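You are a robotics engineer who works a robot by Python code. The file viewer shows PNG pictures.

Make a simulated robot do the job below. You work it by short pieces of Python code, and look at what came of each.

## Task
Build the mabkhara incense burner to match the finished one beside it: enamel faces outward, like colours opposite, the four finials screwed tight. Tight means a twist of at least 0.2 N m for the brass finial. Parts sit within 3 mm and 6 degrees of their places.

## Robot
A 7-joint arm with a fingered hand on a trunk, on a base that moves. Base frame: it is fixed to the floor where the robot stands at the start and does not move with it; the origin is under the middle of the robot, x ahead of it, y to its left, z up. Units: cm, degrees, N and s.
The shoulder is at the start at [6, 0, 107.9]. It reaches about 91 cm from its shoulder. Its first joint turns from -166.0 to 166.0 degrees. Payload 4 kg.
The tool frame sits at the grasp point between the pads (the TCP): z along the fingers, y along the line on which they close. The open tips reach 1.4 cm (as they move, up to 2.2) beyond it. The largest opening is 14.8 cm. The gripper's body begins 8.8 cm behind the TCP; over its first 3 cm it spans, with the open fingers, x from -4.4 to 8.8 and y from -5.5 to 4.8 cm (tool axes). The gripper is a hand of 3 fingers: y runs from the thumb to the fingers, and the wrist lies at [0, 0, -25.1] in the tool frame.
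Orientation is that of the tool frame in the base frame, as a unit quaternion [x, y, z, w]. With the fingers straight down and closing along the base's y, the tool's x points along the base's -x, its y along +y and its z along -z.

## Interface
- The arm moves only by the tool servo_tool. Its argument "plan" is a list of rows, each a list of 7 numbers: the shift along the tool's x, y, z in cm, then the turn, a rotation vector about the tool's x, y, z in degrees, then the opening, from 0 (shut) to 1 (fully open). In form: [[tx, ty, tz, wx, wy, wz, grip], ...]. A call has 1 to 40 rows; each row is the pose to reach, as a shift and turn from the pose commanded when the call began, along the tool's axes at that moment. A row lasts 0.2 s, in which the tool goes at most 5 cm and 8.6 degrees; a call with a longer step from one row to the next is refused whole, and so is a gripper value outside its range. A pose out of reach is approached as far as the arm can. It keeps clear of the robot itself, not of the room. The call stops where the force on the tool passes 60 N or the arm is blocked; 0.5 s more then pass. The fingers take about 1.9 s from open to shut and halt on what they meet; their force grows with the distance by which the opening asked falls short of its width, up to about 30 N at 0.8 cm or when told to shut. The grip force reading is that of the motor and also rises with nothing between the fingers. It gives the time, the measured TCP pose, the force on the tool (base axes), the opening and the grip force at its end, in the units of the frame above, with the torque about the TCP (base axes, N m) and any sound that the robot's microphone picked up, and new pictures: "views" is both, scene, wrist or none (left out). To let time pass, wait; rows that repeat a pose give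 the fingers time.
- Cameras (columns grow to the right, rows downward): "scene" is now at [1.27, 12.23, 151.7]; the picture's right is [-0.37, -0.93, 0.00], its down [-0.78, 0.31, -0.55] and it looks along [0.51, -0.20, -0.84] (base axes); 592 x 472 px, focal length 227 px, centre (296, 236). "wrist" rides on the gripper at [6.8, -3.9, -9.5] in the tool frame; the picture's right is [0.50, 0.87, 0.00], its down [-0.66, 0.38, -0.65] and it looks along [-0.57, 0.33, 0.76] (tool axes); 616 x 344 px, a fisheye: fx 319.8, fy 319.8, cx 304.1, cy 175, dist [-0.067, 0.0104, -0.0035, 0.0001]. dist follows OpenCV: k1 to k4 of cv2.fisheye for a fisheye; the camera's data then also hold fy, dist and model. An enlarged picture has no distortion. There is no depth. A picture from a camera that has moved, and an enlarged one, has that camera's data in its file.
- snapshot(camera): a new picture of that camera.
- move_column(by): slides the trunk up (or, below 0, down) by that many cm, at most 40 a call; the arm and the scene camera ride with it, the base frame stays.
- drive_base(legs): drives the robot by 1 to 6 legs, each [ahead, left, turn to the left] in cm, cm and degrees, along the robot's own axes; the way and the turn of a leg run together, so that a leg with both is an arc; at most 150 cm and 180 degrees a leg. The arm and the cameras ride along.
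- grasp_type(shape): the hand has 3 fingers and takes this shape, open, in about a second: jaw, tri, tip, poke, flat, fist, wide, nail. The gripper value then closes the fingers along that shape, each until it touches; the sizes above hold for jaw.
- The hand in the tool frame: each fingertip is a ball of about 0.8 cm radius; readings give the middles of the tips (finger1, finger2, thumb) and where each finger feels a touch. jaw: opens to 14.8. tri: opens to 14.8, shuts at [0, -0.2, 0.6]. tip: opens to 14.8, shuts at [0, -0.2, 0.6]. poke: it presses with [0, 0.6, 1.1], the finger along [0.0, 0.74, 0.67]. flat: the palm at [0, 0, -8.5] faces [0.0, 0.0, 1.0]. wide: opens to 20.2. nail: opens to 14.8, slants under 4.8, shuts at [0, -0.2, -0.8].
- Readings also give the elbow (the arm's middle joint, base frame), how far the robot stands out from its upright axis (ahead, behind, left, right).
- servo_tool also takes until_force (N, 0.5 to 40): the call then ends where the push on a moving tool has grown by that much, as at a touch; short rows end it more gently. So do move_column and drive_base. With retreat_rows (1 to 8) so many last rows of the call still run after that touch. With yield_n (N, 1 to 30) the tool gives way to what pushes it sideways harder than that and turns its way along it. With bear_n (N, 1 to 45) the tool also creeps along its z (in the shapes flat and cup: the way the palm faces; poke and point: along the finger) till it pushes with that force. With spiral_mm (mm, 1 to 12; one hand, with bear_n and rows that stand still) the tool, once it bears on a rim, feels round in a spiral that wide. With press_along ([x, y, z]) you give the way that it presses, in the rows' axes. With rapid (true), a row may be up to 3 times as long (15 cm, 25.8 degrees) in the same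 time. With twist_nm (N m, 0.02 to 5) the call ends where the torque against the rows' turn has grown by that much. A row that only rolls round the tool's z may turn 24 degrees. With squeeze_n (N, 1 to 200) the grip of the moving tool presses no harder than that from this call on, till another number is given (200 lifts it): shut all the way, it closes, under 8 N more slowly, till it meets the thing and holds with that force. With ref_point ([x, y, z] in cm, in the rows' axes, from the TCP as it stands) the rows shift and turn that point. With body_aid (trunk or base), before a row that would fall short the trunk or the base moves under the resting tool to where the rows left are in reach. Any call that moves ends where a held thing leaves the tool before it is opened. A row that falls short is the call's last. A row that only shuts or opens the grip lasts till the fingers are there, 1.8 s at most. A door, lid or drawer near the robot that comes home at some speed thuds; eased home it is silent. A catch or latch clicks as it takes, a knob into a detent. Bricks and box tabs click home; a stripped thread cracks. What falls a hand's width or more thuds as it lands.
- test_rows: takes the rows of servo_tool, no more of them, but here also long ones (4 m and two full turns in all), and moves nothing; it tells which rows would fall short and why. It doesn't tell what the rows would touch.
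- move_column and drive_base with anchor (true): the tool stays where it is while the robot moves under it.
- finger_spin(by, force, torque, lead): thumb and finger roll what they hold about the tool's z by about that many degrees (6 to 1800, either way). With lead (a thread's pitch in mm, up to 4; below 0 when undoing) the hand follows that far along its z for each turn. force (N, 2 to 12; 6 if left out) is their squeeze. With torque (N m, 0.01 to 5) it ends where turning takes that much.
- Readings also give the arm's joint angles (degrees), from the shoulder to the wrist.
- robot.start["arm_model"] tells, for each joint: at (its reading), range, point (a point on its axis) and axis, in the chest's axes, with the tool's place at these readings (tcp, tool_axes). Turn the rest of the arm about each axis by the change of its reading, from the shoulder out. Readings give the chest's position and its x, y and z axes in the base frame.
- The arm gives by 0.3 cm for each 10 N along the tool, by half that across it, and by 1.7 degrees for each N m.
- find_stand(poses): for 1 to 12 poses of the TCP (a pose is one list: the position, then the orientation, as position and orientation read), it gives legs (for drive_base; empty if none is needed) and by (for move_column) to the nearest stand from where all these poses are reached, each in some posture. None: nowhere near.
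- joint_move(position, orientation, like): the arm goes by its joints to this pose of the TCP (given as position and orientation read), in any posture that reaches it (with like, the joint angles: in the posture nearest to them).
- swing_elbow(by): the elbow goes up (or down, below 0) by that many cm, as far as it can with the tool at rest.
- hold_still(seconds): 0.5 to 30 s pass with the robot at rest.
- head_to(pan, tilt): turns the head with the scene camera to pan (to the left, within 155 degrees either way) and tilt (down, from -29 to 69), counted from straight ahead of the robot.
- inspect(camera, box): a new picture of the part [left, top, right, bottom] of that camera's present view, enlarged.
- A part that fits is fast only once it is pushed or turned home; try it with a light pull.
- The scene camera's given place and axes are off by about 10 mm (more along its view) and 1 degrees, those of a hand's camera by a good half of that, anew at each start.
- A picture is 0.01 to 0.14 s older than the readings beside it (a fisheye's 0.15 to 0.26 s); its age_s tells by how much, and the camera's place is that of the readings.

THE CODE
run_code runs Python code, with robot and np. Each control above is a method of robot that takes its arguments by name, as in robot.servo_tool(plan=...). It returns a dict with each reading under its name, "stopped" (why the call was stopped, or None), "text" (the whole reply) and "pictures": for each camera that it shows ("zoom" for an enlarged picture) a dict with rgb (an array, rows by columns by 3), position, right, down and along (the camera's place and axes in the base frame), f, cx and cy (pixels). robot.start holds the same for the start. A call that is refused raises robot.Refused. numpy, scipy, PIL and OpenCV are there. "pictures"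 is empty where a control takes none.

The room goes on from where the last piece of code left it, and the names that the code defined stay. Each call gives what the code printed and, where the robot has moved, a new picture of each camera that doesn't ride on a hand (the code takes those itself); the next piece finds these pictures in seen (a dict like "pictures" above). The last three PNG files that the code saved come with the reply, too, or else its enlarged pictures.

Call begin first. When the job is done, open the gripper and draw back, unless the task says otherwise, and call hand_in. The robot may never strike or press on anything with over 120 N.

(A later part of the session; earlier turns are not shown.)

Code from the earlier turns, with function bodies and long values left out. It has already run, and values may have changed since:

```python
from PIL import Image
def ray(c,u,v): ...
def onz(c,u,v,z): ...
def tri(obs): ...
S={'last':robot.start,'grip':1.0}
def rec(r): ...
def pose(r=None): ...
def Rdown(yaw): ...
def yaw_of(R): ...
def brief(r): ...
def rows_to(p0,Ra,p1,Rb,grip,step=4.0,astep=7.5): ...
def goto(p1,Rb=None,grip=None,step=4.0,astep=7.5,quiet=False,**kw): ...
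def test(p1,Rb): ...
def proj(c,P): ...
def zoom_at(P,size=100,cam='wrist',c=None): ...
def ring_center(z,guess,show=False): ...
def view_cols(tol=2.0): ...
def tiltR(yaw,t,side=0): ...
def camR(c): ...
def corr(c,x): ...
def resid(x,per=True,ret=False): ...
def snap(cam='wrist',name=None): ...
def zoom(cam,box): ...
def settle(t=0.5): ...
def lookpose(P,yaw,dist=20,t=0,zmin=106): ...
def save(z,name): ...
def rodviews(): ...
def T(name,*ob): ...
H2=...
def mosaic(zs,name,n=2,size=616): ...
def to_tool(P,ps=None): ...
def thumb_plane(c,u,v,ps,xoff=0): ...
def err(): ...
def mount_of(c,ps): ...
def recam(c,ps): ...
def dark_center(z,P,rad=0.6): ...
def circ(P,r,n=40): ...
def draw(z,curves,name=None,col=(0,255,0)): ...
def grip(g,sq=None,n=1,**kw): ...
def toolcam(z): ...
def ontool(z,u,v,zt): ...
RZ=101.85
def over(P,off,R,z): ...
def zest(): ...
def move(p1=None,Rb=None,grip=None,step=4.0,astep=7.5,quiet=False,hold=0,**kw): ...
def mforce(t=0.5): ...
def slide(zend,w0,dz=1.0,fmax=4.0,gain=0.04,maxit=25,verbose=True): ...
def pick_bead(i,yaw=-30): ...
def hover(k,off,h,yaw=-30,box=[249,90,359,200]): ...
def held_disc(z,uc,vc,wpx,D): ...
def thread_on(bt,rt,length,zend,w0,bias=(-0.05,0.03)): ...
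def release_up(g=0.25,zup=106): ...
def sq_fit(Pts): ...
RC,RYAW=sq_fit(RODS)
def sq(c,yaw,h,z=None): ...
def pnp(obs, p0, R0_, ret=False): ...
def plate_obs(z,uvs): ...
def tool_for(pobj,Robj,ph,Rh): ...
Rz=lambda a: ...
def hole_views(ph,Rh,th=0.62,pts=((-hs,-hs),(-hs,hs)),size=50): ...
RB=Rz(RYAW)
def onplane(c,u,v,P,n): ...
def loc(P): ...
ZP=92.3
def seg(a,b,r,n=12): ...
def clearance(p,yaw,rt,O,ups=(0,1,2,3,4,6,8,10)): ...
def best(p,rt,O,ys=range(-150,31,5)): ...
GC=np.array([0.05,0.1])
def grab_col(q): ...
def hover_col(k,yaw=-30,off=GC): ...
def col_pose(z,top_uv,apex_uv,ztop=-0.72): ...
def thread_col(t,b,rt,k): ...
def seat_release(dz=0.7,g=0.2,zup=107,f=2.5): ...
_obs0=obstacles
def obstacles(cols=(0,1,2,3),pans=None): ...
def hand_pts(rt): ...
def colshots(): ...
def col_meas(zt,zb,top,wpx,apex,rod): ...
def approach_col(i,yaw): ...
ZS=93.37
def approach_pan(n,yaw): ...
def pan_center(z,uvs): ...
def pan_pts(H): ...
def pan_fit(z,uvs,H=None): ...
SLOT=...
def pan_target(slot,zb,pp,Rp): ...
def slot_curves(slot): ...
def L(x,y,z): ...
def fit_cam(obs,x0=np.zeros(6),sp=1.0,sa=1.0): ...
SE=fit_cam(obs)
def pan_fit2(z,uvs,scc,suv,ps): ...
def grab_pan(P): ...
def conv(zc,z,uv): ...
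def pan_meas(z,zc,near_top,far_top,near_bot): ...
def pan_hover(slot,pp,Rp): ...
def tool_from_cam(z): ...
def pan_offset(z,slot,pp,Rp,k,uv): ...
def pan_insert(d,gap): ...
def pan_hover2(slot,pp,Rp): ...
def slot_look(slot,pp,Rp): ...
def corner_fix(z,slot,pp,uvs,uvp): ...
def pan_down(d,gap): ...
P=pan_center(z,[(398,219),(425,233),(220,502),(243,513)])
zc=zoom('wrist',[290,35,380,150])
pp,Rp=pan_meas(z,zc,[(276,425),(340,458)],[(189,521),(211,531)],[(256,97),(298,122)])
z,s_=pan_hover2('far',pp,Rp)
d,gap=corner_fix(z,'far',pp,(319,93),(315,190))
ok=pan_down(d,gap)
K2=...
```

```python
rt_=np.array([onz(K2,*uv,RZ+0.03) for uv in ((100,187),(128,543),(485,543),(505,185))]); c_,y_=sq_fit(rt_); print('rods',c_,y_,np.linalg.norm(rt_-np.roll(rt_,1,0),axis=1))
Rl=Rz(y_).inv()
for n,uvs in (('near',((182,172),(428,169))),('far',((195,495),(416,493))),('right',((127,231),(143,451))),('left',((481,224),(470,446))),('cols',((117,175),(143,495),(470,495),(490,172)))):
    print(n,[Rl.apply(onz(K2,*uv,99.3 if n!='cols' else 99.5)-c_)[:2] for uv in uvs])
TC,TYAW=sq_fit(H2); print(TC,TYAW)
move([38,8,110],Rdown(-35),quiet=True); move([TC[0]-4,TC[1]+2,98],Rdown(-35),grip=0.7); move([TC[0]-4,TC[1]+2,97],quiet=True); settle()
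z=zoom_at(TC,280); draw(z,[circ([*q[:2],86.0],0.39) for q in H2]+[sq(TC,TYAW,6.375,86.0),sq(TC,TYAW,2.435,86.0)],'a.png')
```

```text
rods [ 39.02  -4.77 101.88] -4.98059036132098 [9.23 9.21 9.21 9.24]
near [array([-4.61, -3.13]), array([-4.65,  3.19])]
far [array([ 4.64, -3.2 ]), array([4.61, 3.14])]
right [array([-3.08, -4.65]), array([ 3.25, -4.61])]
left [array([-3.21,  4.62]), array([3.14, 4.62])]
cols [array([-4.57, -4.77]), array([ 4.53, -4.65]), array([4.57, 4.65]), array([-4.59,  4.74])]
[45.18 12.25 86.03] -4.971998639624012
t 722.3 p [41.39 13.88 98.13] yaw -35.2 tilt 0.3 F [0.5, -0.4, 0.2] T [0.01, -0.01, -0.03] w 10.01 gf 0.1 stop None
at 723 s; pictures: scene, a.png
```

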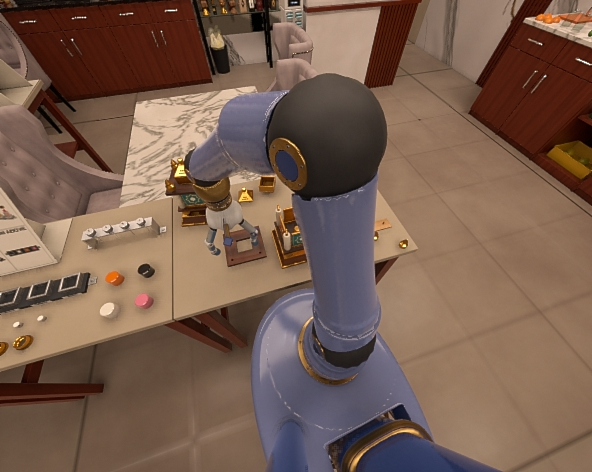

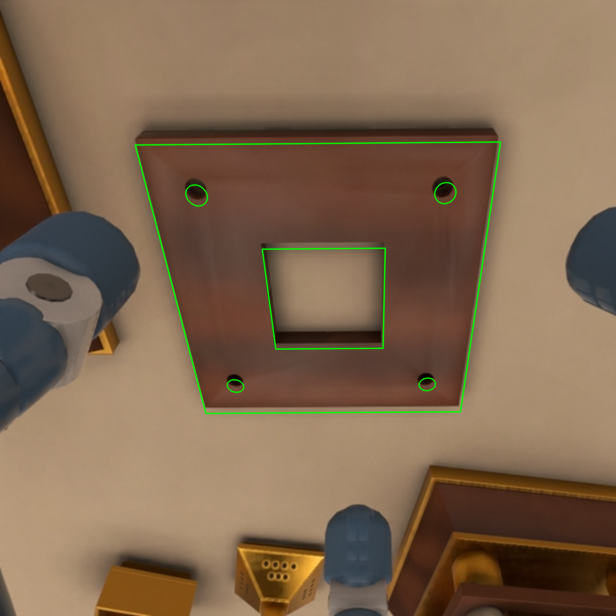

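```python
TC=TC+[-0.05,0,0]
RT=Rz(TYAW); q=TC+RT.apply([3.95,3.95,0]); R=Rdown(TYAW-45)
move([q[0],q[1],93],R,grip=0.45); grip(0.45); move([q[0],q[1],88.5],quiet=True,step=1.5); settle(); print(err())
z1_=zoom('wrist',[105,10,505,330]); 
r=move([q[0],q[1],86.0],step=0.15,until_force=2.5); print(mforce(),S['last']['fingertips'],S['last'].get('touch'))
z=zoom('wrist',[105,10,505,330]); mosaic([z1_,z],'a.png'); save(zoom_at(q,60,cam='scene'),'b.png')
```

```text
t 724.4 p [49.24 15.82 93.2 ] yaw -50.2 tilt 0.3 F [0.5, 0.1, -0.5] T [0.02, 0.0, 0.0] w 6.76 gf 0.0 stop None
t 724.8 p [49.37 15.98 93.15] yaw -50.1 tilt 0.2 F [0.0, 0.1, 0.4] T [-0.02, 0.0, 0.01] w 6.63 gf 0.0 stop None
   tips [[3.43, 2.02, 0.55], [-3.56, 1.99, 0.55], [-0.02, -4.09, 0.64]] []
(array([-0.06, -0.19,  0.05]), array([-0.1 , -0.21, -0.08]))
t 730.2 p [49.58 15.83 86.52] yaw -50.1 tilt 0.2 F [0.3, -1.0, 2.7] T [0.03, -0.03, 0.01] w 6.63 gf 0.2 stop stopped in row 17: the force on the tool changed by as much as was asked; the commanded pose now lies on the row's line, as far along as the tool got
[-0.51 -0.59  2.78] [[3.63, 2.11, 0.56], [-3.6, 2.0, 0.51], [-0.02, -4.09, 0.64]] [[3.67, 1.89, 1.45], [-3.49, 2.05, 1.47], None]
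at 731 s; pictures: scene, a.png, b.png
```

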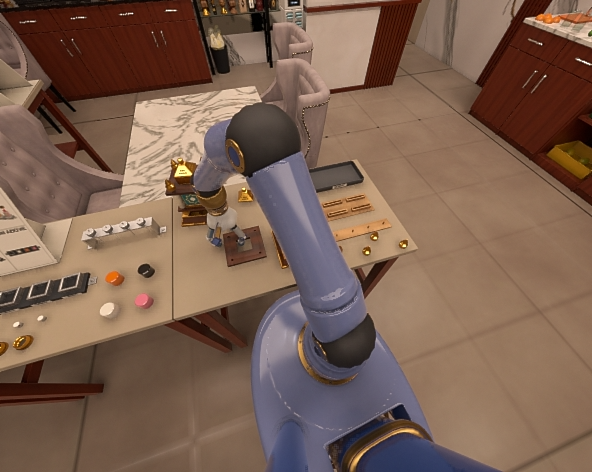

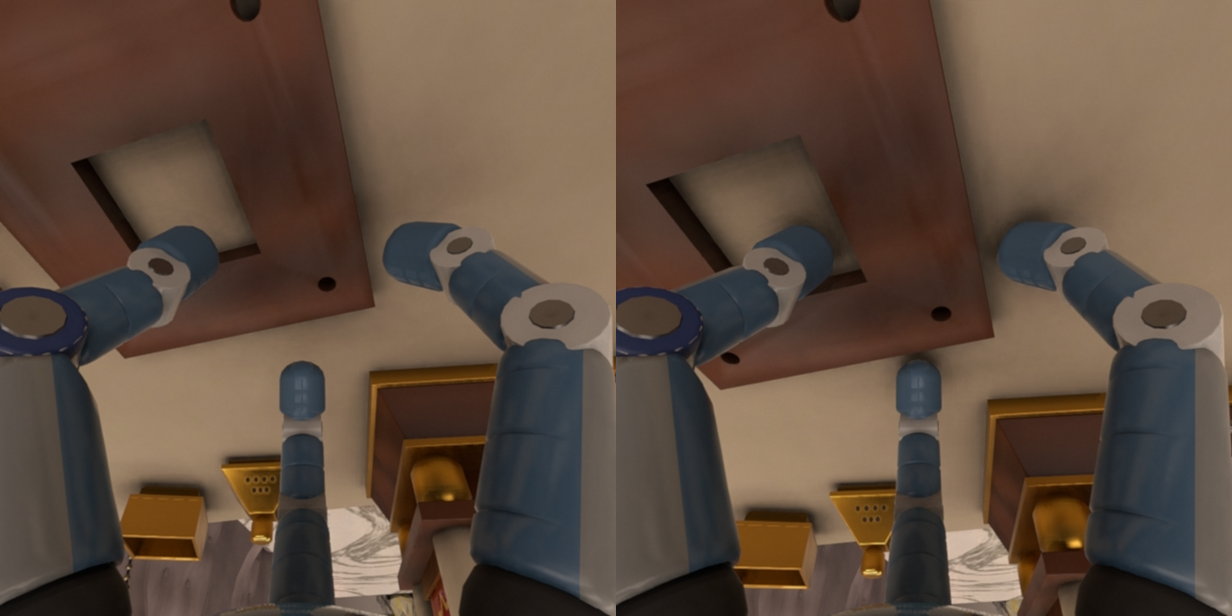

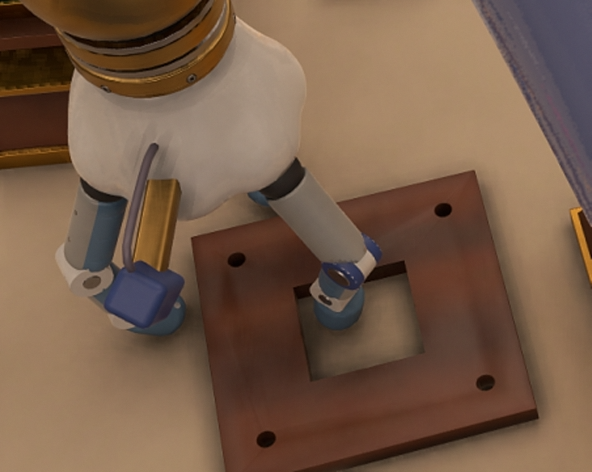

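```python
grip(0,sq=14,n=5); print(mforce(),S['last']['fingertips'],S['last'].get('touch'),S['last']['grip_force'])
z1_=zoom('wrist',[105,10,505,330]); p=S['cmd'][0].copy()
move(p+[0,0,1.0],step=0.15); print(mforce(1),S['last']['torque'],S['last']['fingertips'],S['last'].get('touch'),S['last']['grip_force'])
z=zoom('wrist',[105,10,505,330]); mosaic([z1_,z],'a.png'); save(zoom_at(TC,60,cam='scene'),'b.png')
```

```text
t 732.8 p [49.5  15.81 86.4 ] yaw -50.1 tilt 0.3 F [-0.3, 0.6, 0.9] T [-0.04, -0.02, -0.02] w 4.58 gf 13.7 stop None
   tips [[2.6, 1.59, 0.53], [-2.61, 1.59, 0.43], [0.02, -2.92, 0.41]] [('touch', [[2.27, 1.22, 0.49], [-2.21, 1.22, 0.54], [-0.05, -2.46, 0.5]])]
[-0.16  0.01  0.79] [[2.6, 1.59, 0.53], [-2.61, 1.59, 0.43], [0.02, -2.92, 0.41]] [[2.3, 1.21, 0.54], [-2.24, 1.22, 0.58], [-0.12, -2.54, 0.5]] 14.3
t 735.1 p [49.49 15.67 87.3 ] yaw -50.1 tilt 0.2 F [-0.7, -0.3, -0.8] T [0.07, -0.02, 0.02] w 4.58 gf 14.0 stop None
[ 0.53  0.07 -0.94] [0.06, -0.04, 0.03] [[2.6, 1.59, 0.53], [-2.61, 1.59, 0.43], [0.02, -2.92, 0.41]] [[2.16, 1.31, 0.51], [-2.19, 1.22, 0.5], [-0.12, -2.53, 0.51]] 13.9
at 736 s; pictures: scene, a.png, b.png
```

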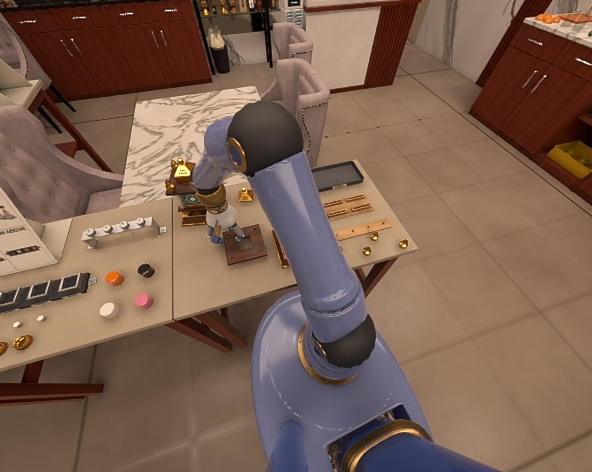

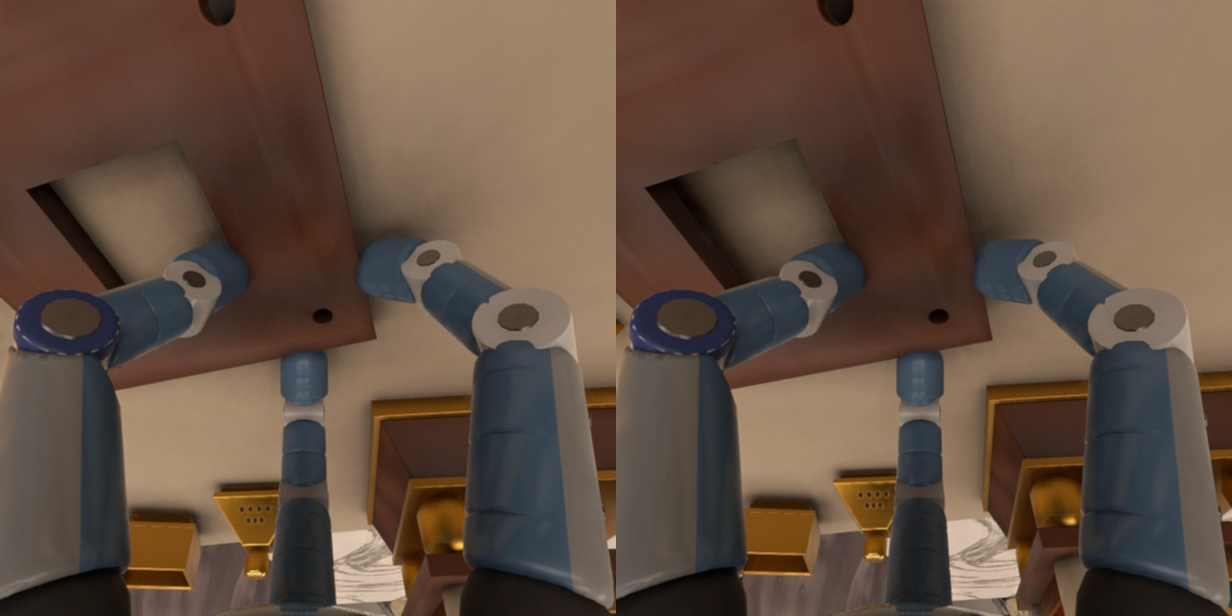

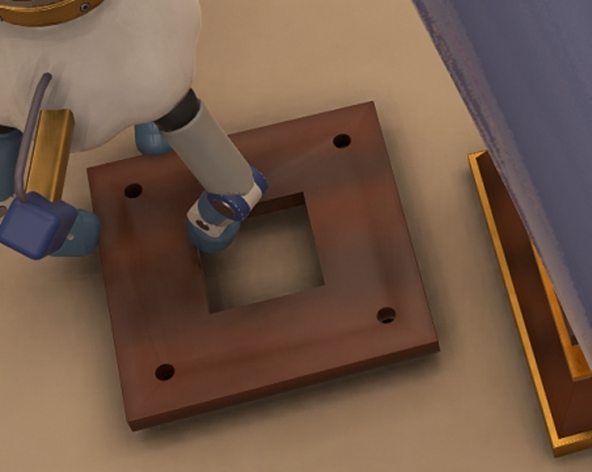

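```python
za=zoom('wrist',[150,0,370,220]); settle(12); move(S['cmd'][0]+[0,0,1.0],step=0.5); move(S['cmd'][0]-[0,0,0.8],step=0.5); settle(3); zb=zoom('wrist',[150,0,370,220]); mosaic([za,zb],'a.png'); print(S['last']['fingertips'],S['last'].get('touch'),S['last']['grip_force'],S['last']['mean force'])
```

```text
t 749.0 p [49.56 15.8  88.51] yaw -50.1 tilt 0.2 F [0.3, 0.1, -0.5] T [0.04, -0.02, 0.02] w 4.54 gf 14.3 stop None
t 749.8 p [49.43 15.69 87.7 ] yaw -50.1 tilt 0.2 F [-1.0, -0.2, -1.3] T [0.05, -0.06, 0.0] w 4.51 gf 13.9 stop None
[[2.6, 1.59, 0.53], [-2.63, 1.56, 0.59], [0.02, -2.92, 0.41]] [[2.2, 1.32, 0.52], [-2.19, 1.24, 0.57], [-0.15, -2.46, 0.47]] 14.0 [-0.01, 0.11, -0.95]
at 753 s; pictures: scene, a.png
```

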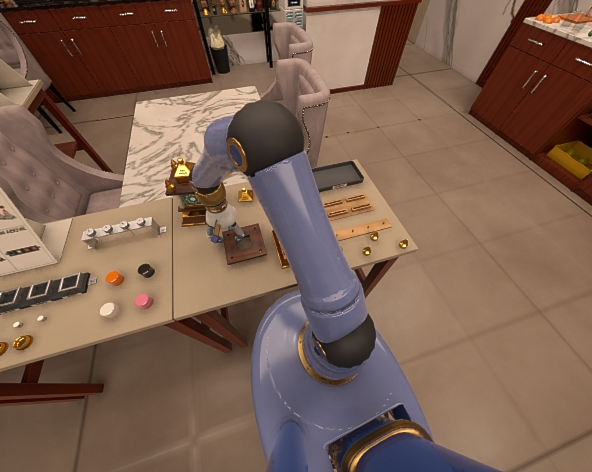

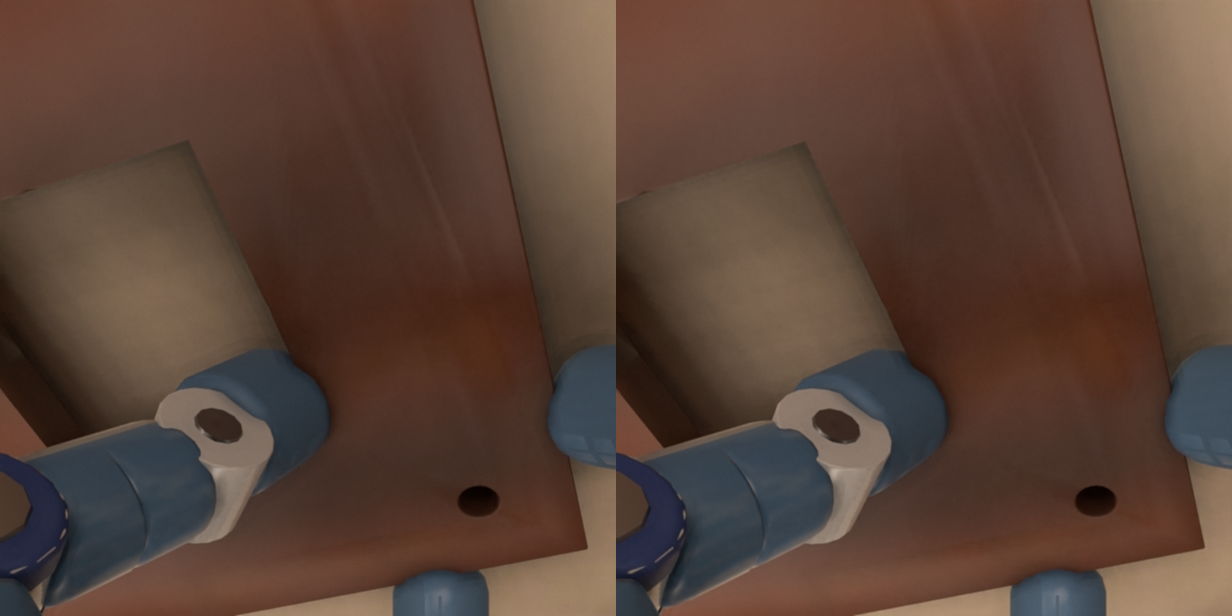

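```python
p=S['cmd'][0].copy(); p[2]=106.5; move(p,step=1.2); 
q=RC+RB.apply([3.95,3.95,0]); q[2]=106.5; move(q,Rdown(RYAW-45),step=1.2); q[2]=105.2; move(q,step=0.6,until_force=3); print(mforce(),err())
W1=zoom('wrist',[105,0,505,330]); W2=zoom('wrist',[0,0,250,250]); mosaic([W1,W2],'a.png')
sc0=zoom_at([RC[0],RC[1],98],72,cam='scene'); save(sc0,'b.png'); snap('wrist','w.png')
```

```text
t 756.5 p [ 49.47  15.78 106.61] yaw -50.1 tilt 0.2 F [0.5, -0.1, -0.6] T [0.01, -0.02, 0.0] w 4.51 gf 14.0 stop None
t 760.1 p [ 43.3   -1.3  106.49] yaw -50.2 tilt 0.3 F [0.4, 0.9, -0.4] T [0.06, -0.03, -0.02] w 4.5 gf 14.3 stop None
t 761.0 p [ 43.21  -1.41 105.12] yaw -50.2 tilt 0.4 F [-0.4, 0.7, -1.0] T [0.06, -0.04, 0.01] w 4.5 gf 13.5 stop None
[-0.2  -0.11 -1.16] (array([-0.06, -0.24, -0.05]), array([-0.41, -0.06, -0.11]))
at 762 s; pictures: scene, a.png, b.png, w.png
```

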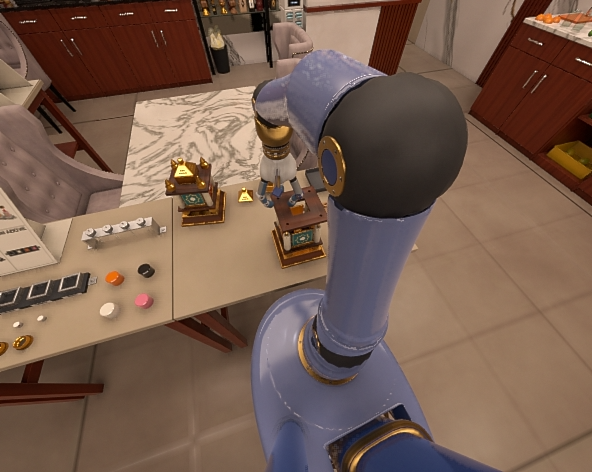

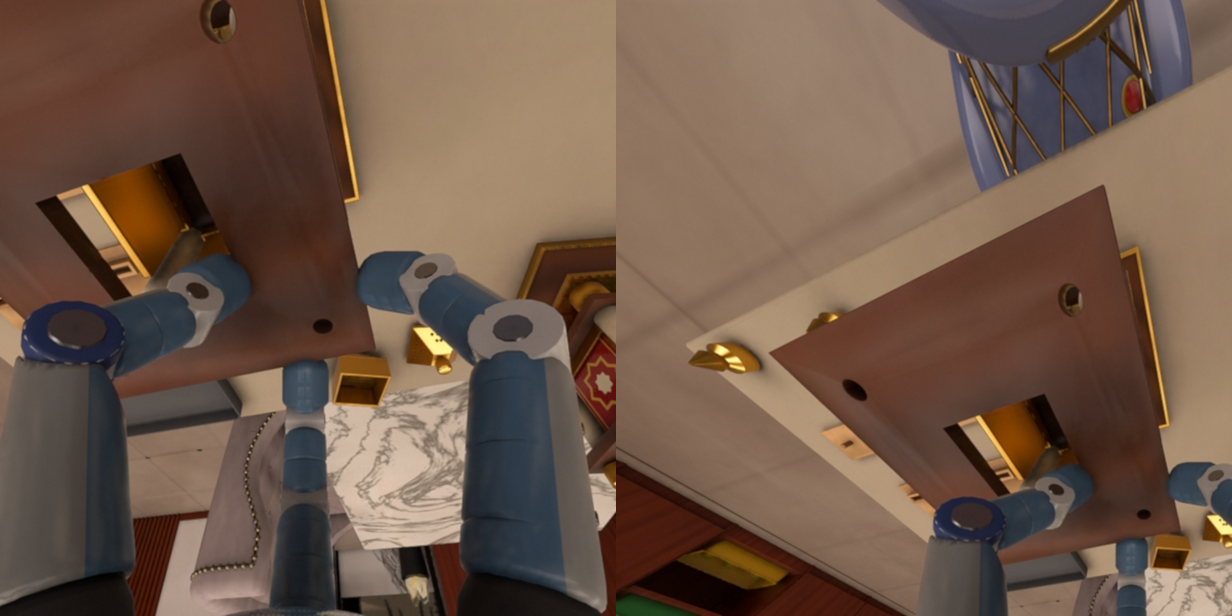

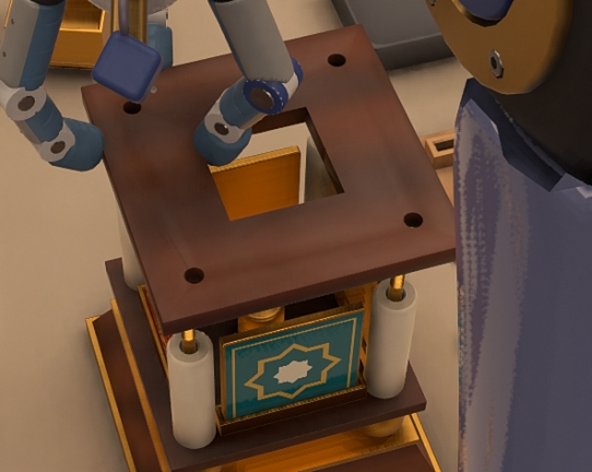

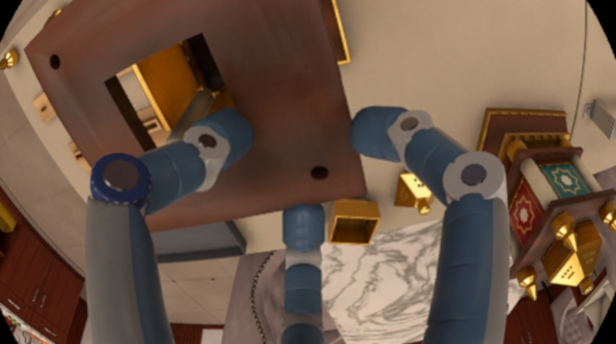

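```python
hs=4.6; hp=6.375; hq=2.435
ob=[(W1,(-hs,hs,0),(218,20)),(W1,(hs,hs,0),(323,326)),(W1,(hp,hp,0),(374,351)),(W1,(-hq,hq,0),(181,153)),(W1,(-hq,-hq,0),(36,203)),(W2,(-hp,hp,0),(488,185)),(W2,(-hp,-hp,0),(152,352)),(W2,(-hs,-hs,0),(239,390)),(W2,(-hs,hs,0),(455,300)),(W2,(hs,hs,0),(528,514))]
ph,Rh=pnp([(toolcam(c),m,uv) for c,m,uv in ob],[0,-5.6,0.4],Rdown(-45).inv()); print(ph,np.degrees((Rdown(-45)*Rh).as_rotvec()))
RC=np.array([39.02,-4.77,101.88]); RYAW=-4.98; RB=Rz(RYAW); RODS=np.array([L(-4.6,-4.6,101.88),L(4.6,-4.6,101.88),L(4.6,4.6,101.88),L(-4.6,4.6,101.88)]); RZ=101.88
p,R=tool_for([RC[0],RC[1],RZ+1.0+1.0],Rz(RYAW),ph,Rh); move(p,R,step=0.5,until_force=3)
p,R=tool_for([RC[0],RC[1],RZ+1.0+0.45],Rz(RYAW),ph,Rh); move(p,R,step=0.3,until_force=3); settle(); print(err())
def top_look():
    z=zoom('wrist',[190,0,270,40]); zt=toolcam(z)
    im=draw(zt,[ph+Rh.apply(circ([-hs,hs,0],0.39)),ph+Rh.apply(circ([-hs,hs,-1],0.39))]); im=draw({**z,'rgb':im},[circ(RODS[3],0.2)],col=(255,0,0))
    s_=zoom_at([RC[0],RC[1],99],66,cam='scene'); mosaic([im,z],'a.png'); save(s_,'b.png'); return z,s_
z,s_=top_look()
```

```text
pnp rms 1.14
[-0.05 -5.6   0.61] [ 0.55 -0.58  1.  ]
t 762.4 p [ 43.22  -1.19 104.53] yaw -51.0 tilt 0.7 F [-0.5, -0.6, 0.0] T [0.04, -0.03, -0.02] w 4.5 gf 14.2 stop None
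t 763.3 p [ 43.16  -1.2  103.82] yaw -51.0 tilt 0.7 F [0.6, 0.2, -0.9] T [0.04, -0.08, 0.0] w 4.5 gf 14.1 stop None
(array([-0.19, -0.01, -0.04]), array([-0.07, -0.23, -0.05]))
at 764 s; pictures: scene, a.png, b.png
```

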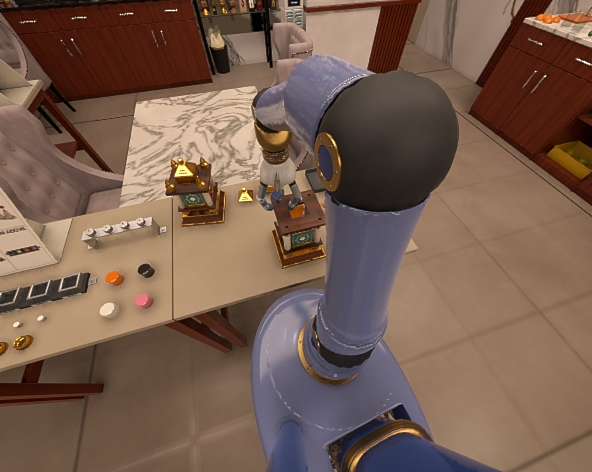

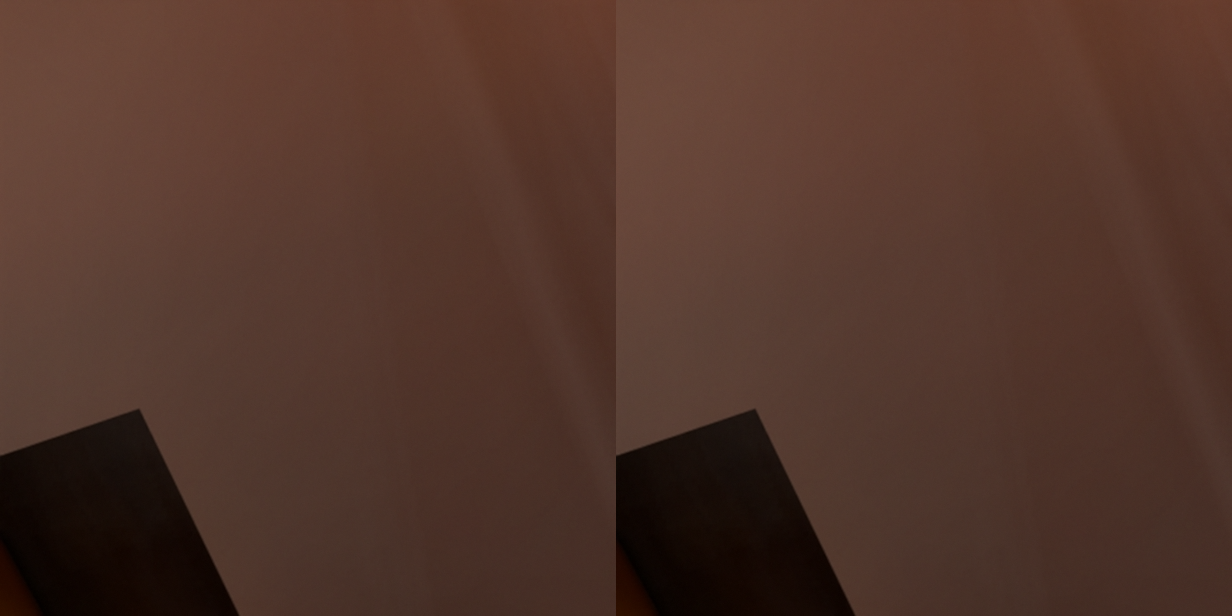

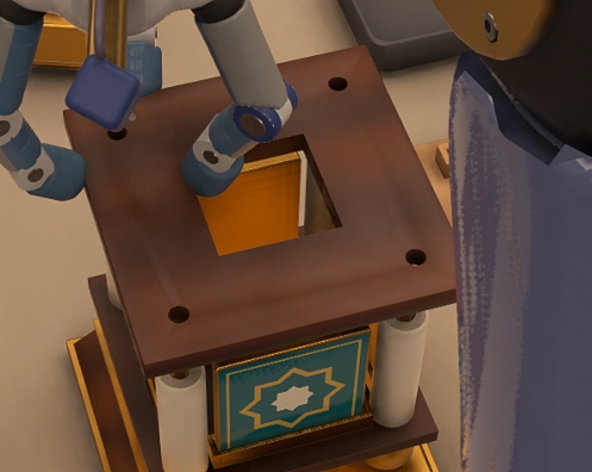

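```python
sA=zoom_at(L(-4.6,4.6,99),36,cam='scene'); sB=zoom_at(L(-4.6,-4.6,99),36,cam='scene')
zpl=zest()-0.61
def scene_overlay(c,x):
    cc=corr(c,x); return draw(cc,[circ([*q[:2],zpl],0.39) for q in RODS]+[circ([*q[:2],99.5],0.43) for q in RODS[[0,3]]]+[sq(RC+RB.apply([-0.02,-0.03,0]),RYAW,6.15,ZP)[[1,0,3,2]],sq(RC,RYAW,7.45,85.92)[[1,0,3,2]]]+slot_curves('near'))
obs=[(s_,L(6.13,6.13,ZP),(87,278)),(s_,L(-6.17,-6.18,ZP),(438,430)),(s_,L(7.45,7.45,85.92),(66,341)),(s_,L(-4.85,3.19,99.3),(214,368)),(s_,L(-4.82,-3.13,99.3),(370,330)),(s_,L(-5.15,-3.55,ZS),(373,419))]
SE2=fit_cam(obs,SE,0.15,0.15)
Image.fromarray(np.hstack([scene_overlay(sA,SE2),scene_overlay(sB,SE2)])).save('a.png'); Image.fromarray(np.hstack([sA['rgb'],sB['rgb']])).save('b.png')
cc=corr(s_,SE2); Hh=np.array([loc(onz(cc,*uv,zpl)) for uv in ((415,257),(337,84),(117,133),(178,314))]); print(Hh,sq_fit(Hh))
```

```text
cam [ 1.06 -0.77  0.79  0.28  0.38  0.49] rms 2.1525489601420023
[[ -4.71  -4.69 103.23]
 [  4.48  -4.75 103.23]
 [  4.54   4.41 103.23]
 [ -4.62   4.5  103.23]] (array([ -0.08,  -0.13, 103.23]), np.float64(-0.46877453010626446))
at 764 s; pictures: a.png, b.png
```

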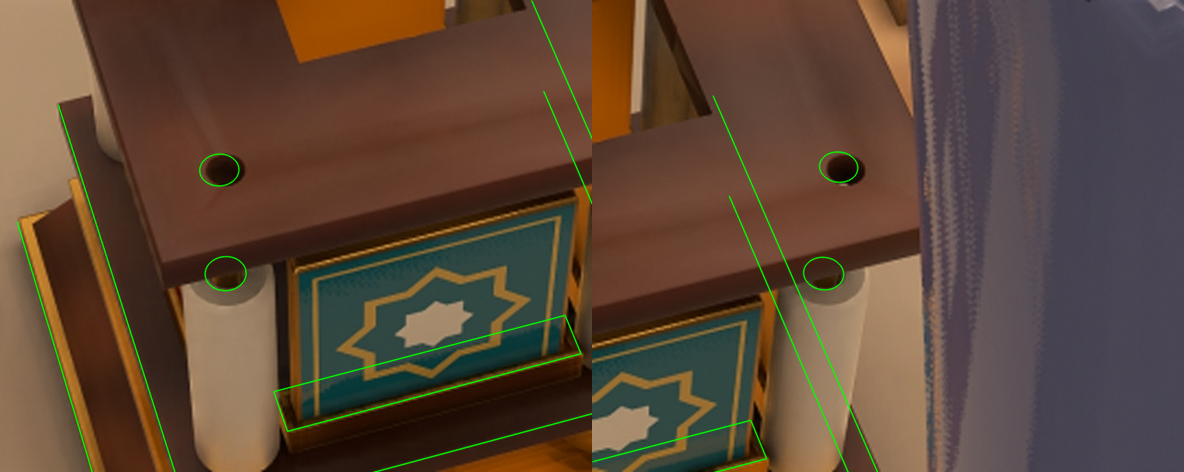

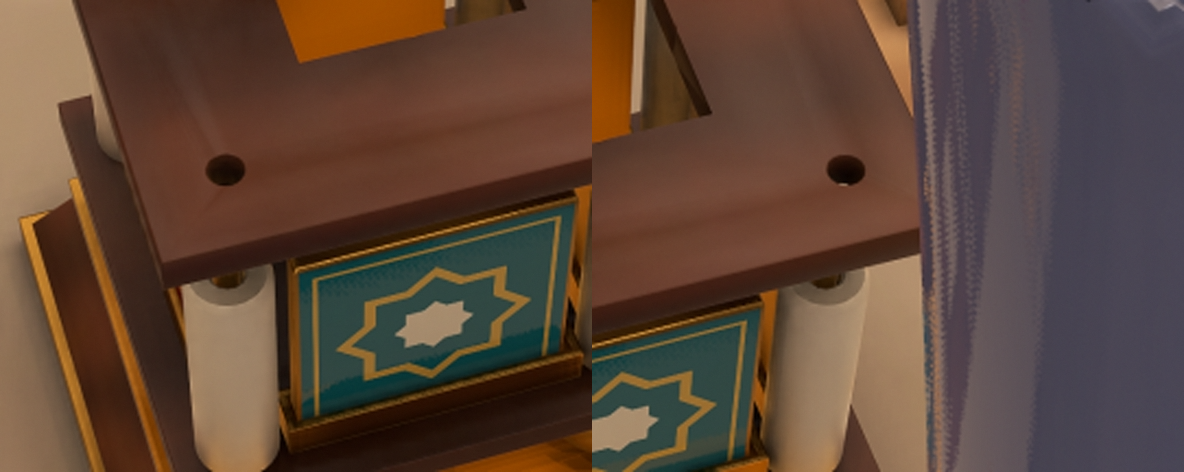

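```python
pc,Rc=S['cmd']; ctr=pc+Rc.apply(ph); dR=Rz(0.25); p=ctr+dR.apply(pc-ctr)+RB.apply([0.06,0.08,0])
move(p,dR*Rc); r=move(p-[0,0,1.5],step=0.1,until_force=2); print(mforce(),S['last']['torque'],S['last']['grip_force'],S['last'].get('touch'))
s_=zoom_at([RC[0],RC[1],99],66,cam='scene'); save(s_,'b.png'); save(zoom('wrist',[150,0,370,220]),'a.png')
```

```text
t 764.5 p [ 43.41  -1.15 103.91] yaw -51.0 tilt 0.7 F [-0.2, 0.0, -1.1] T [0.0, -0.03, 0.0] w 4.6 gf 13.9 stop None
t 768.0 p [ 43.34  -0.97 102.36] yaw -50.9 tilt 0.8 F [0.2, -1.1, -1.0] T [-0.01, -0.05, 0.0] w 4.54 gf 13.7 stop None
[ 0.2  -0.17 -1.01] [0.06, -0.08, 0.02] 14.0 [[2.21, 1.34, 0.5], [-2.12, 1.17, 0.59], [0.02, -2.54, 0.47]]
at 769 s; pictures: scene, b.png, a.png
```

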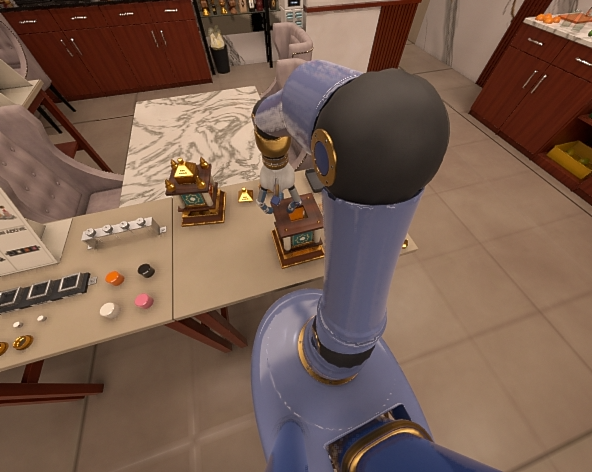

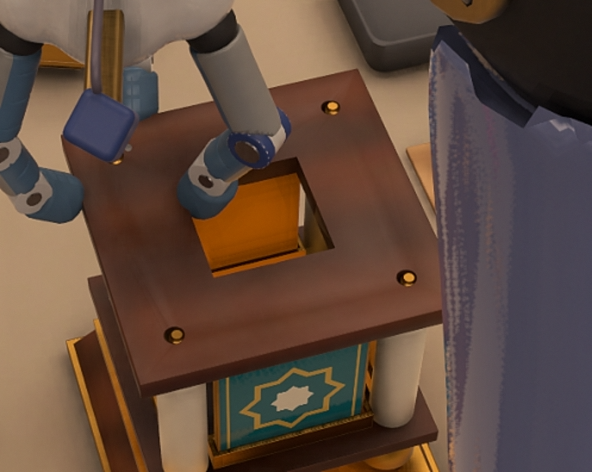

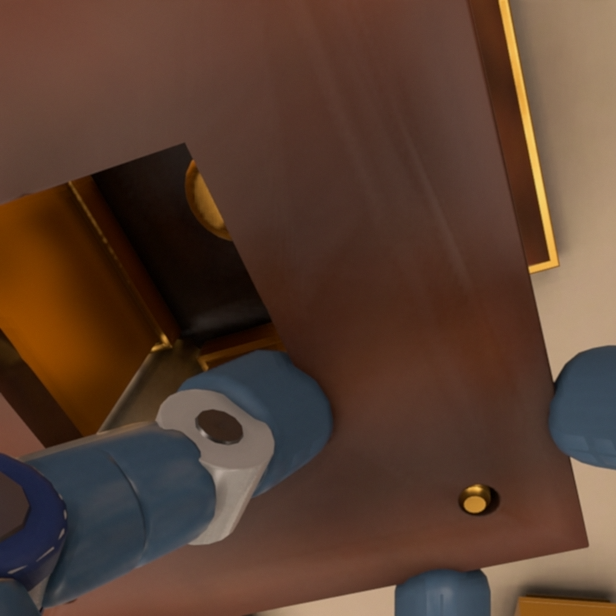

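```python
p=S['cmd'][0].copy(); p[2]=100.6; r=move(p,step=0.1,until_force=2.5); print(mforce(),S['last']['torque'],S['last']['grip_force'],S['last'].get('touch'))
s_=zoom_at([RC[0],RC[1],99],66,cam='scene'); save(s_,'b.png')
```

```text
t 772.2 p [ 43.31  -1.17 100.94] yaw -50.9 tilt 0.7 F [0.2, -0.3, 0.1] T [0.05, -0.04, -0.02] w 4.54 gf 13.8 stop stopped in row 16: the force on the tool changed by as much as was asked; the commanded pose now lies on the row's line, as far along as the tool got
[ 0.07 -0.37  0.38] [0.03, -0.07, 0.0] 14.2 [[2.22, 1.4, 0.51], [-2.22, 1.19, 0.64], [0.01, -2.43, 0.44]]
at 773 s; pictures: scene, b.png
```

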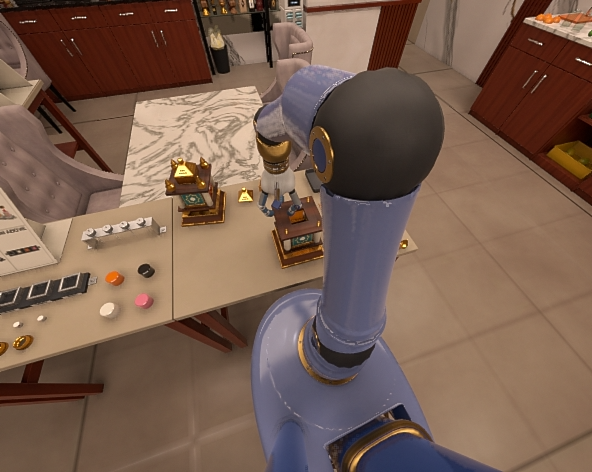

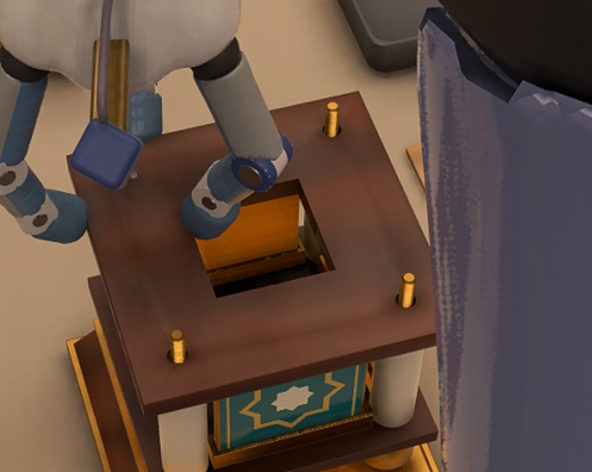

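```python
grip(0.43); settle(); p=S['cmd'][0].copy(); p[2]=109; move(p,step=1.5,until_force=4)
move([33,-22,109],Rdown(-60),grip=0.8,quiet=True)
p,R=lookpose([28.5,-26,87],-120,30,t=0,zmin=104); print(p,test(p,R)[:150]); move([p[0],p[1],109],R,quiet=True); move(p,R); move(p+[0.1,0,0],quiet=True); settle()
F1=zoom_at([28.5,-26,87],250); save(F1,'a.png')
p,R=lookpose([28.5,-27,87],-210,32,t=-10,zmin=100); print(p,test(p,R)[:150]); move([p[0],p[1],108],Rdown(-210),quiet=True); move(p,R); move(p+[0.1,0,0],quiet=True); settle()
F2=zoom_at([28.5,-26,87],280); save(F2,'b.png')
```

```text
t 773.9 p [ 43.3   -1.17 100.93] yaw -51.0 tilt 0.9 F [-0.1, 0.5, 0.0] T [-0.01, -0.05, 0.02] w 6.39 gf 0.1 stop None
   tips [[3.47, 2.01, 0.64], [-3.39, 2.16, 0.67], [-0.1, -4.04, 0.61]] []
t 778.1 p [ 43.53  -1.09 109.04] yaw -51.0 tilt 0.9 F [-0.1, -0.3, -0.3] T [0.01, 0.01, -0.01] w 6.43 gf 0.1 stop None
[ 28.45 -10.87 104.  ] every row is in reach
fingertips at the last pose, as now bent (base frame): [[34.5, -7.6, 103.4], [28.7, -17.6, 103.4], [22.8, -7.5, 103.3]]
t 782.9 p [ 28.44 -11.01 103.88] yaw -120.1 tilt 0.3 F [-0.1, 0.0, -0.7] T [-0.04, -0.02, -0.01] w 11.66 gf 0.1 stop None
[ 44.98 -26.95 100.  ] every row is in reach
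fingertips at the last pose, as now bent (base frame): [[48.2, -32.7, 99.2], [38.3, -26.9, 100.9], [48.2, -21.1, 99.2]]
t 788.0 p [ 45.01 -26.94 100.03] yaw 150.1 tilt 9.9 F [0.3, 0.1, -1.1] T [0.01, 0.0, 0.03] w 11.66 gf 0.0 stop None
at 789 s; pictures: scene, a.png, b.png
```

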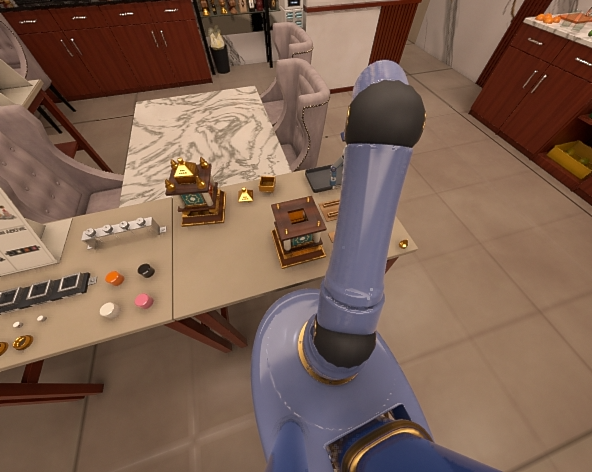

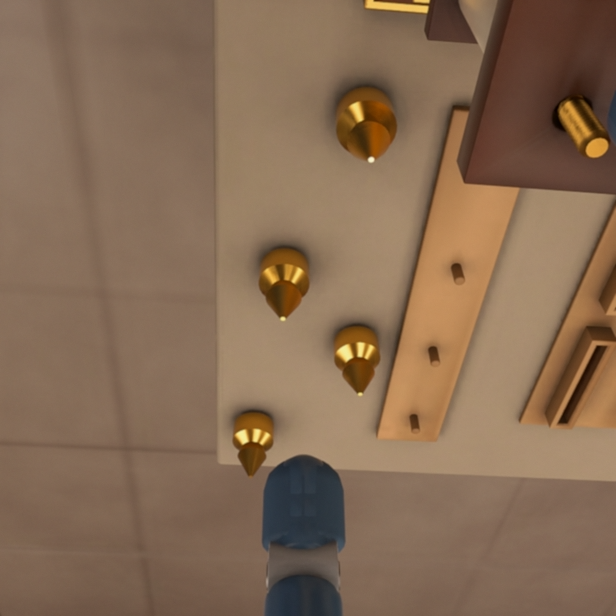

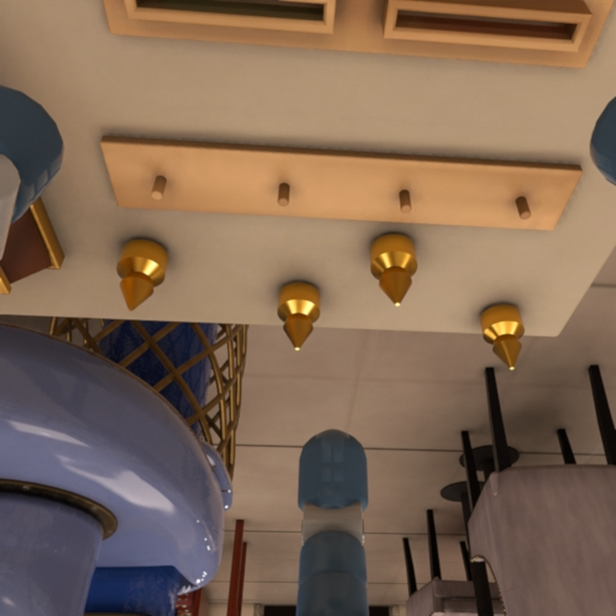

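```python
FIN=np.array([T('f%d'%i,(F1,a),(F2,b)) for i,(a,b) in enumerate((((371,159),(132,309)),((283,319),(297,349)),((360,394),(397,304)),((251,474),(512,368))))])
zf=zoom_at(FIN[2]-[0,0,2],60); save(zf,'b.png')
prof=[(1.15,0),(1.15,1.4),(0.6,2.0),(0.8,2.5),(0.08,4.2)]
draw(zf,[circ([*FIN[2][:2],85+h],r) for r,h in prof],'a.png')
```

```text
f0 [ 31.03 -16.39  89.06] [0.05, 0.05]
f1 [ 27.29 -24.88  89.14] [0.03, 0.03]
f2 [ 31.22 -30.36  89.08] [0.01, 0.01]
f3 [ 24.93 -37.78  88.98] [0.1, 0.1]
at 789 s; pictures: b.png, a.png
```

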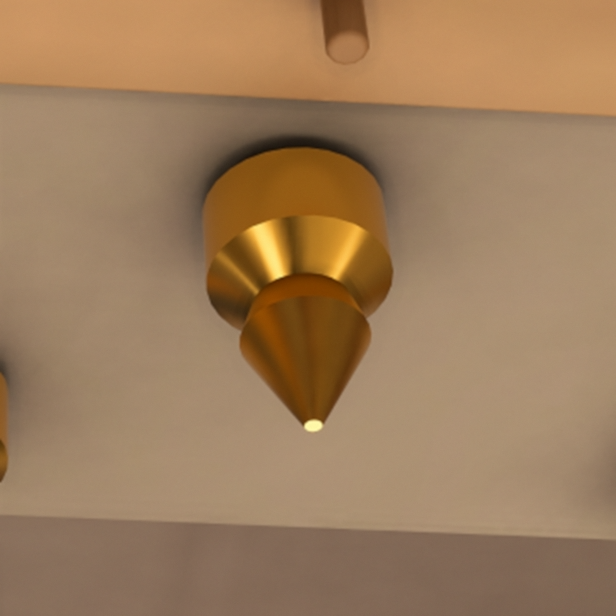

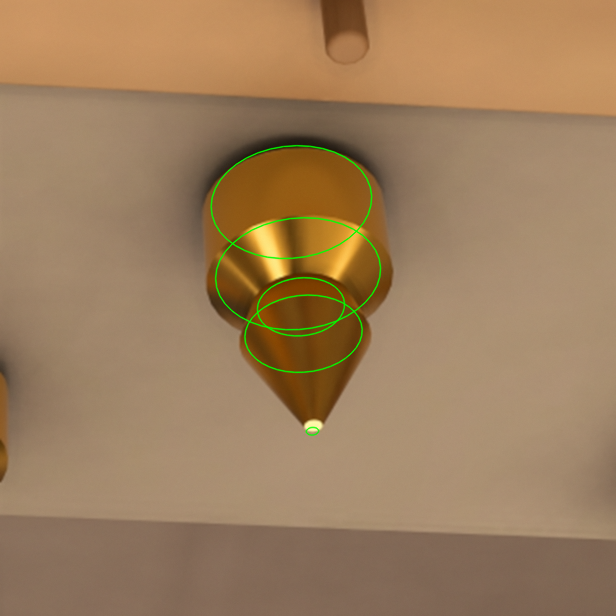

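```python
ZTP=100.45; FLEFT=[0,1,2,3]; FDONE=[]
def obstacles2(skip=None):
    O=[_obs0([],[])]+[seg([*q[:2],98.8],[*q[:2],92.5],1.0) for q in RODS]
    s_=sq(RC,RYAW,5.9,ZTP-0.5); O+=[seg(s_[i],s_[i+1],0.6,25) for i in range(4)]
    O+=[seg([*FIN[i][:2],86],[*FIN[i][:2],88.3],1.3 ,3) for i in FLEFT if i!=skip]
    O+=[seg([*RODS[k][:2],101.3],[*RODS[k][:2],103.6],1.3,3) for k in FDONE]
    return np.vstack(O)
for i in range(4): print(i,best([*FIN[i][:2],86.6],2.9,obstacles2(i)))
def approach_fin(i,yaw):
    P=FIN[i]; R=Rdown(yaw); p=S['cmd'][0]; y0=yaw_of(S['cmd'][1]); y0=y0-360 if y0>60 else y0
    move([p[0],p[1],max(p[2],110)],Rdown(y0),quiet=True)
    if abs(y0-yaw)>150: move([(p[0]+P[0])/2,(p[1]+P[1])/2,110],Rdown((y0+yaw)/2),grip=0.28,quiet=True)
    move([P[0],P[1],110],R,grip=0.28,quiet=True); grip(0.28); move([P[0],P[1],104],quiet=True); r=move([P[0],P[1],91.5],quiet=True,step=2,until_force=4); assert not r['stopped']; move([P[0],P[1],90.8],quiet=True); settle(); print(err(),S['last']['joint angles'])
    z=zoom_at(P-[0,0,1.5],120); return z
FIN[:,2]=89.08
prof=[(1.29,0.1),(1.29,1.47),(0.08,4.08)]
z=approach_fin(1,-30); draw(z,[circ([*FIN[1][:2],85+h],r) for r,h in prof],'a.png')
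```

```text
0 [(1.06, 0), (1.06, -30), (0.97, -25), (0.95, -5), (0.95, -35)]
1 [(3.47, -25), (3.47, -145), (3.2, -20), (3.2, -140), (3.1, -30)]
2 [(3.47, -85), (3.2, -80), (3.1, 30), (3.1, -90), (2.83, -75)]
3 [(6.01, -40), (5.65, -45), (5.6, -35), (5.23, -50), (5.18, -30)]
t 795.6 p [ 27.03 -24.85 110.03] yaw -29.9 tilt 0.2 F [1.5, -0.7, -0.5] T [0.02, -0.02, -0.01] w 4.11 gf 0.1 stop None
   tips [[2.54, 1.41, 0.55], [-2.52, 1.38, 0.58], [0.01, -2.86, 0.63]] []
(array([-0.1 , -0.08,  0.23]), array([ 0.11, -0.03, -0.02])) [49.7, 12.0, -0.1, 131.4, 0.1, 36.6, -109.9]
at 803 s; pictures: scene, a.png
```

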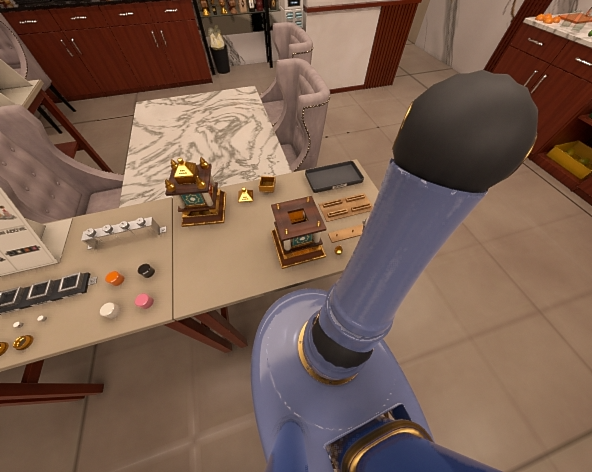

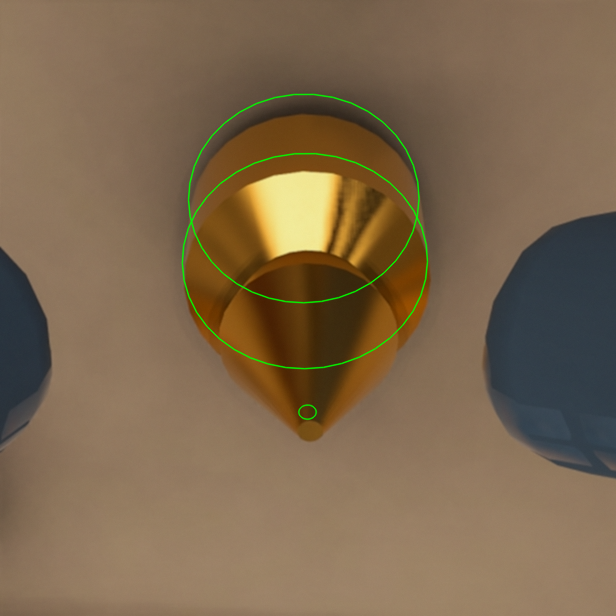

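```python
def grab_fin(z,i,uv):
    a=onz(z,*uv,89.08); b=onz(recam(z,S['cmd']),*uv,89.08); q=(a+b+FIN[i])/3; print('seen',a,b,FIN[i])
    R=S['cmd'][1]; p=over(q,GC,R,87.2); r=move(p,step=0.8,until_force=3,quiet=True); assert not r['stopped']
    p[2]=86.0; r=move(p,step=0.12,until_force=2); assert r['stopped'] and pose()[0][2]<86.85
    p=S['cmd'][0]+[0,0,0.1]; move(p,quiet=True)
    grip(0,sq=10,n=4); settle(); z0=zoom('wrist',[244,100,364,230])
    move(p+[0,0,2],step=0.7,quiet=True); print('load',mforce(1),S['last']['grip_width'])
    r=move([p[0],p[1],104],step=2.5,quiet=True,until_force=4); assert not r['stopped']
    move([p[0],p[1],109],quiet=True); FLEFT.remove(i); return z0
def hover_fin(k,yaw=-30):
    R=Rdown(yaw); move(over(RODS[k],GC,R,109),R,quiet=True,step=3); move(over(RODS[k],GC,R,106.6),R,quiet=True,step=1); move(over(RODS[k],GC,R,106.2),R,quiet=True); settle(); brief(S['last']); print(err(),S['last']['joint angles'])
    return zoom('wrist',[244,90,364,230])
z0=grab_fin(z,1,(310,431)); z=hover_fin(1); mosaic([z0,z],'a.png')
```

```text
seen [ 27.51 -24.85  89.08] [ 27.32 -24.56  89.08] [ 27.29 -24.88  89.08]
t 807.2 p [ 27.22 -24.9   86.54] yaw -30.0 tilt 0.0 F [0.9, 0.5, 0.2] T [-0.03, -0.01, 0.02] w 4.22 gf 0.0 stop stopped in row 9: the force on the tool changed by as much as was asked; the commanded pose now lies on the row's line, as far along as the tool got
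t 809.8 p [ 27.32 -24.86  86.59] yaw -30.0 tilt 0.1 F [0.5, -0.3, -0.2] T [0.0, 0.0, 0.03] w 2.12 gf 9.8 stop None
   tips [[1.72, 0.92, 0.6], [-1.62, 0.71, 0.63], [-0.08, -1.7, 0.53]] [('touch', [[1.12, 0.71, 0.62], [-1.17, 0.59, 0.68], [-0.02, -1.16, 0.5]])]
load [-0.03 -0.02 -0.69] 2.14
t 823.8 p [ 43.22  -9.8  106.23] yaw -29.9 tilt 0.2 F [0.0, 0.0, -1.0] T [-0.02, 0.02, -0.05] w 2.13 gf 10.3 stop None
(array([0.02, 0.06, 0.03]), array([-0.14, -0.08,  0.09])) [29.7, 6.7, 16.1, 107.2, -2.0, 66.4, -73.0]
at 824 s; pictures: scene, a.png
```

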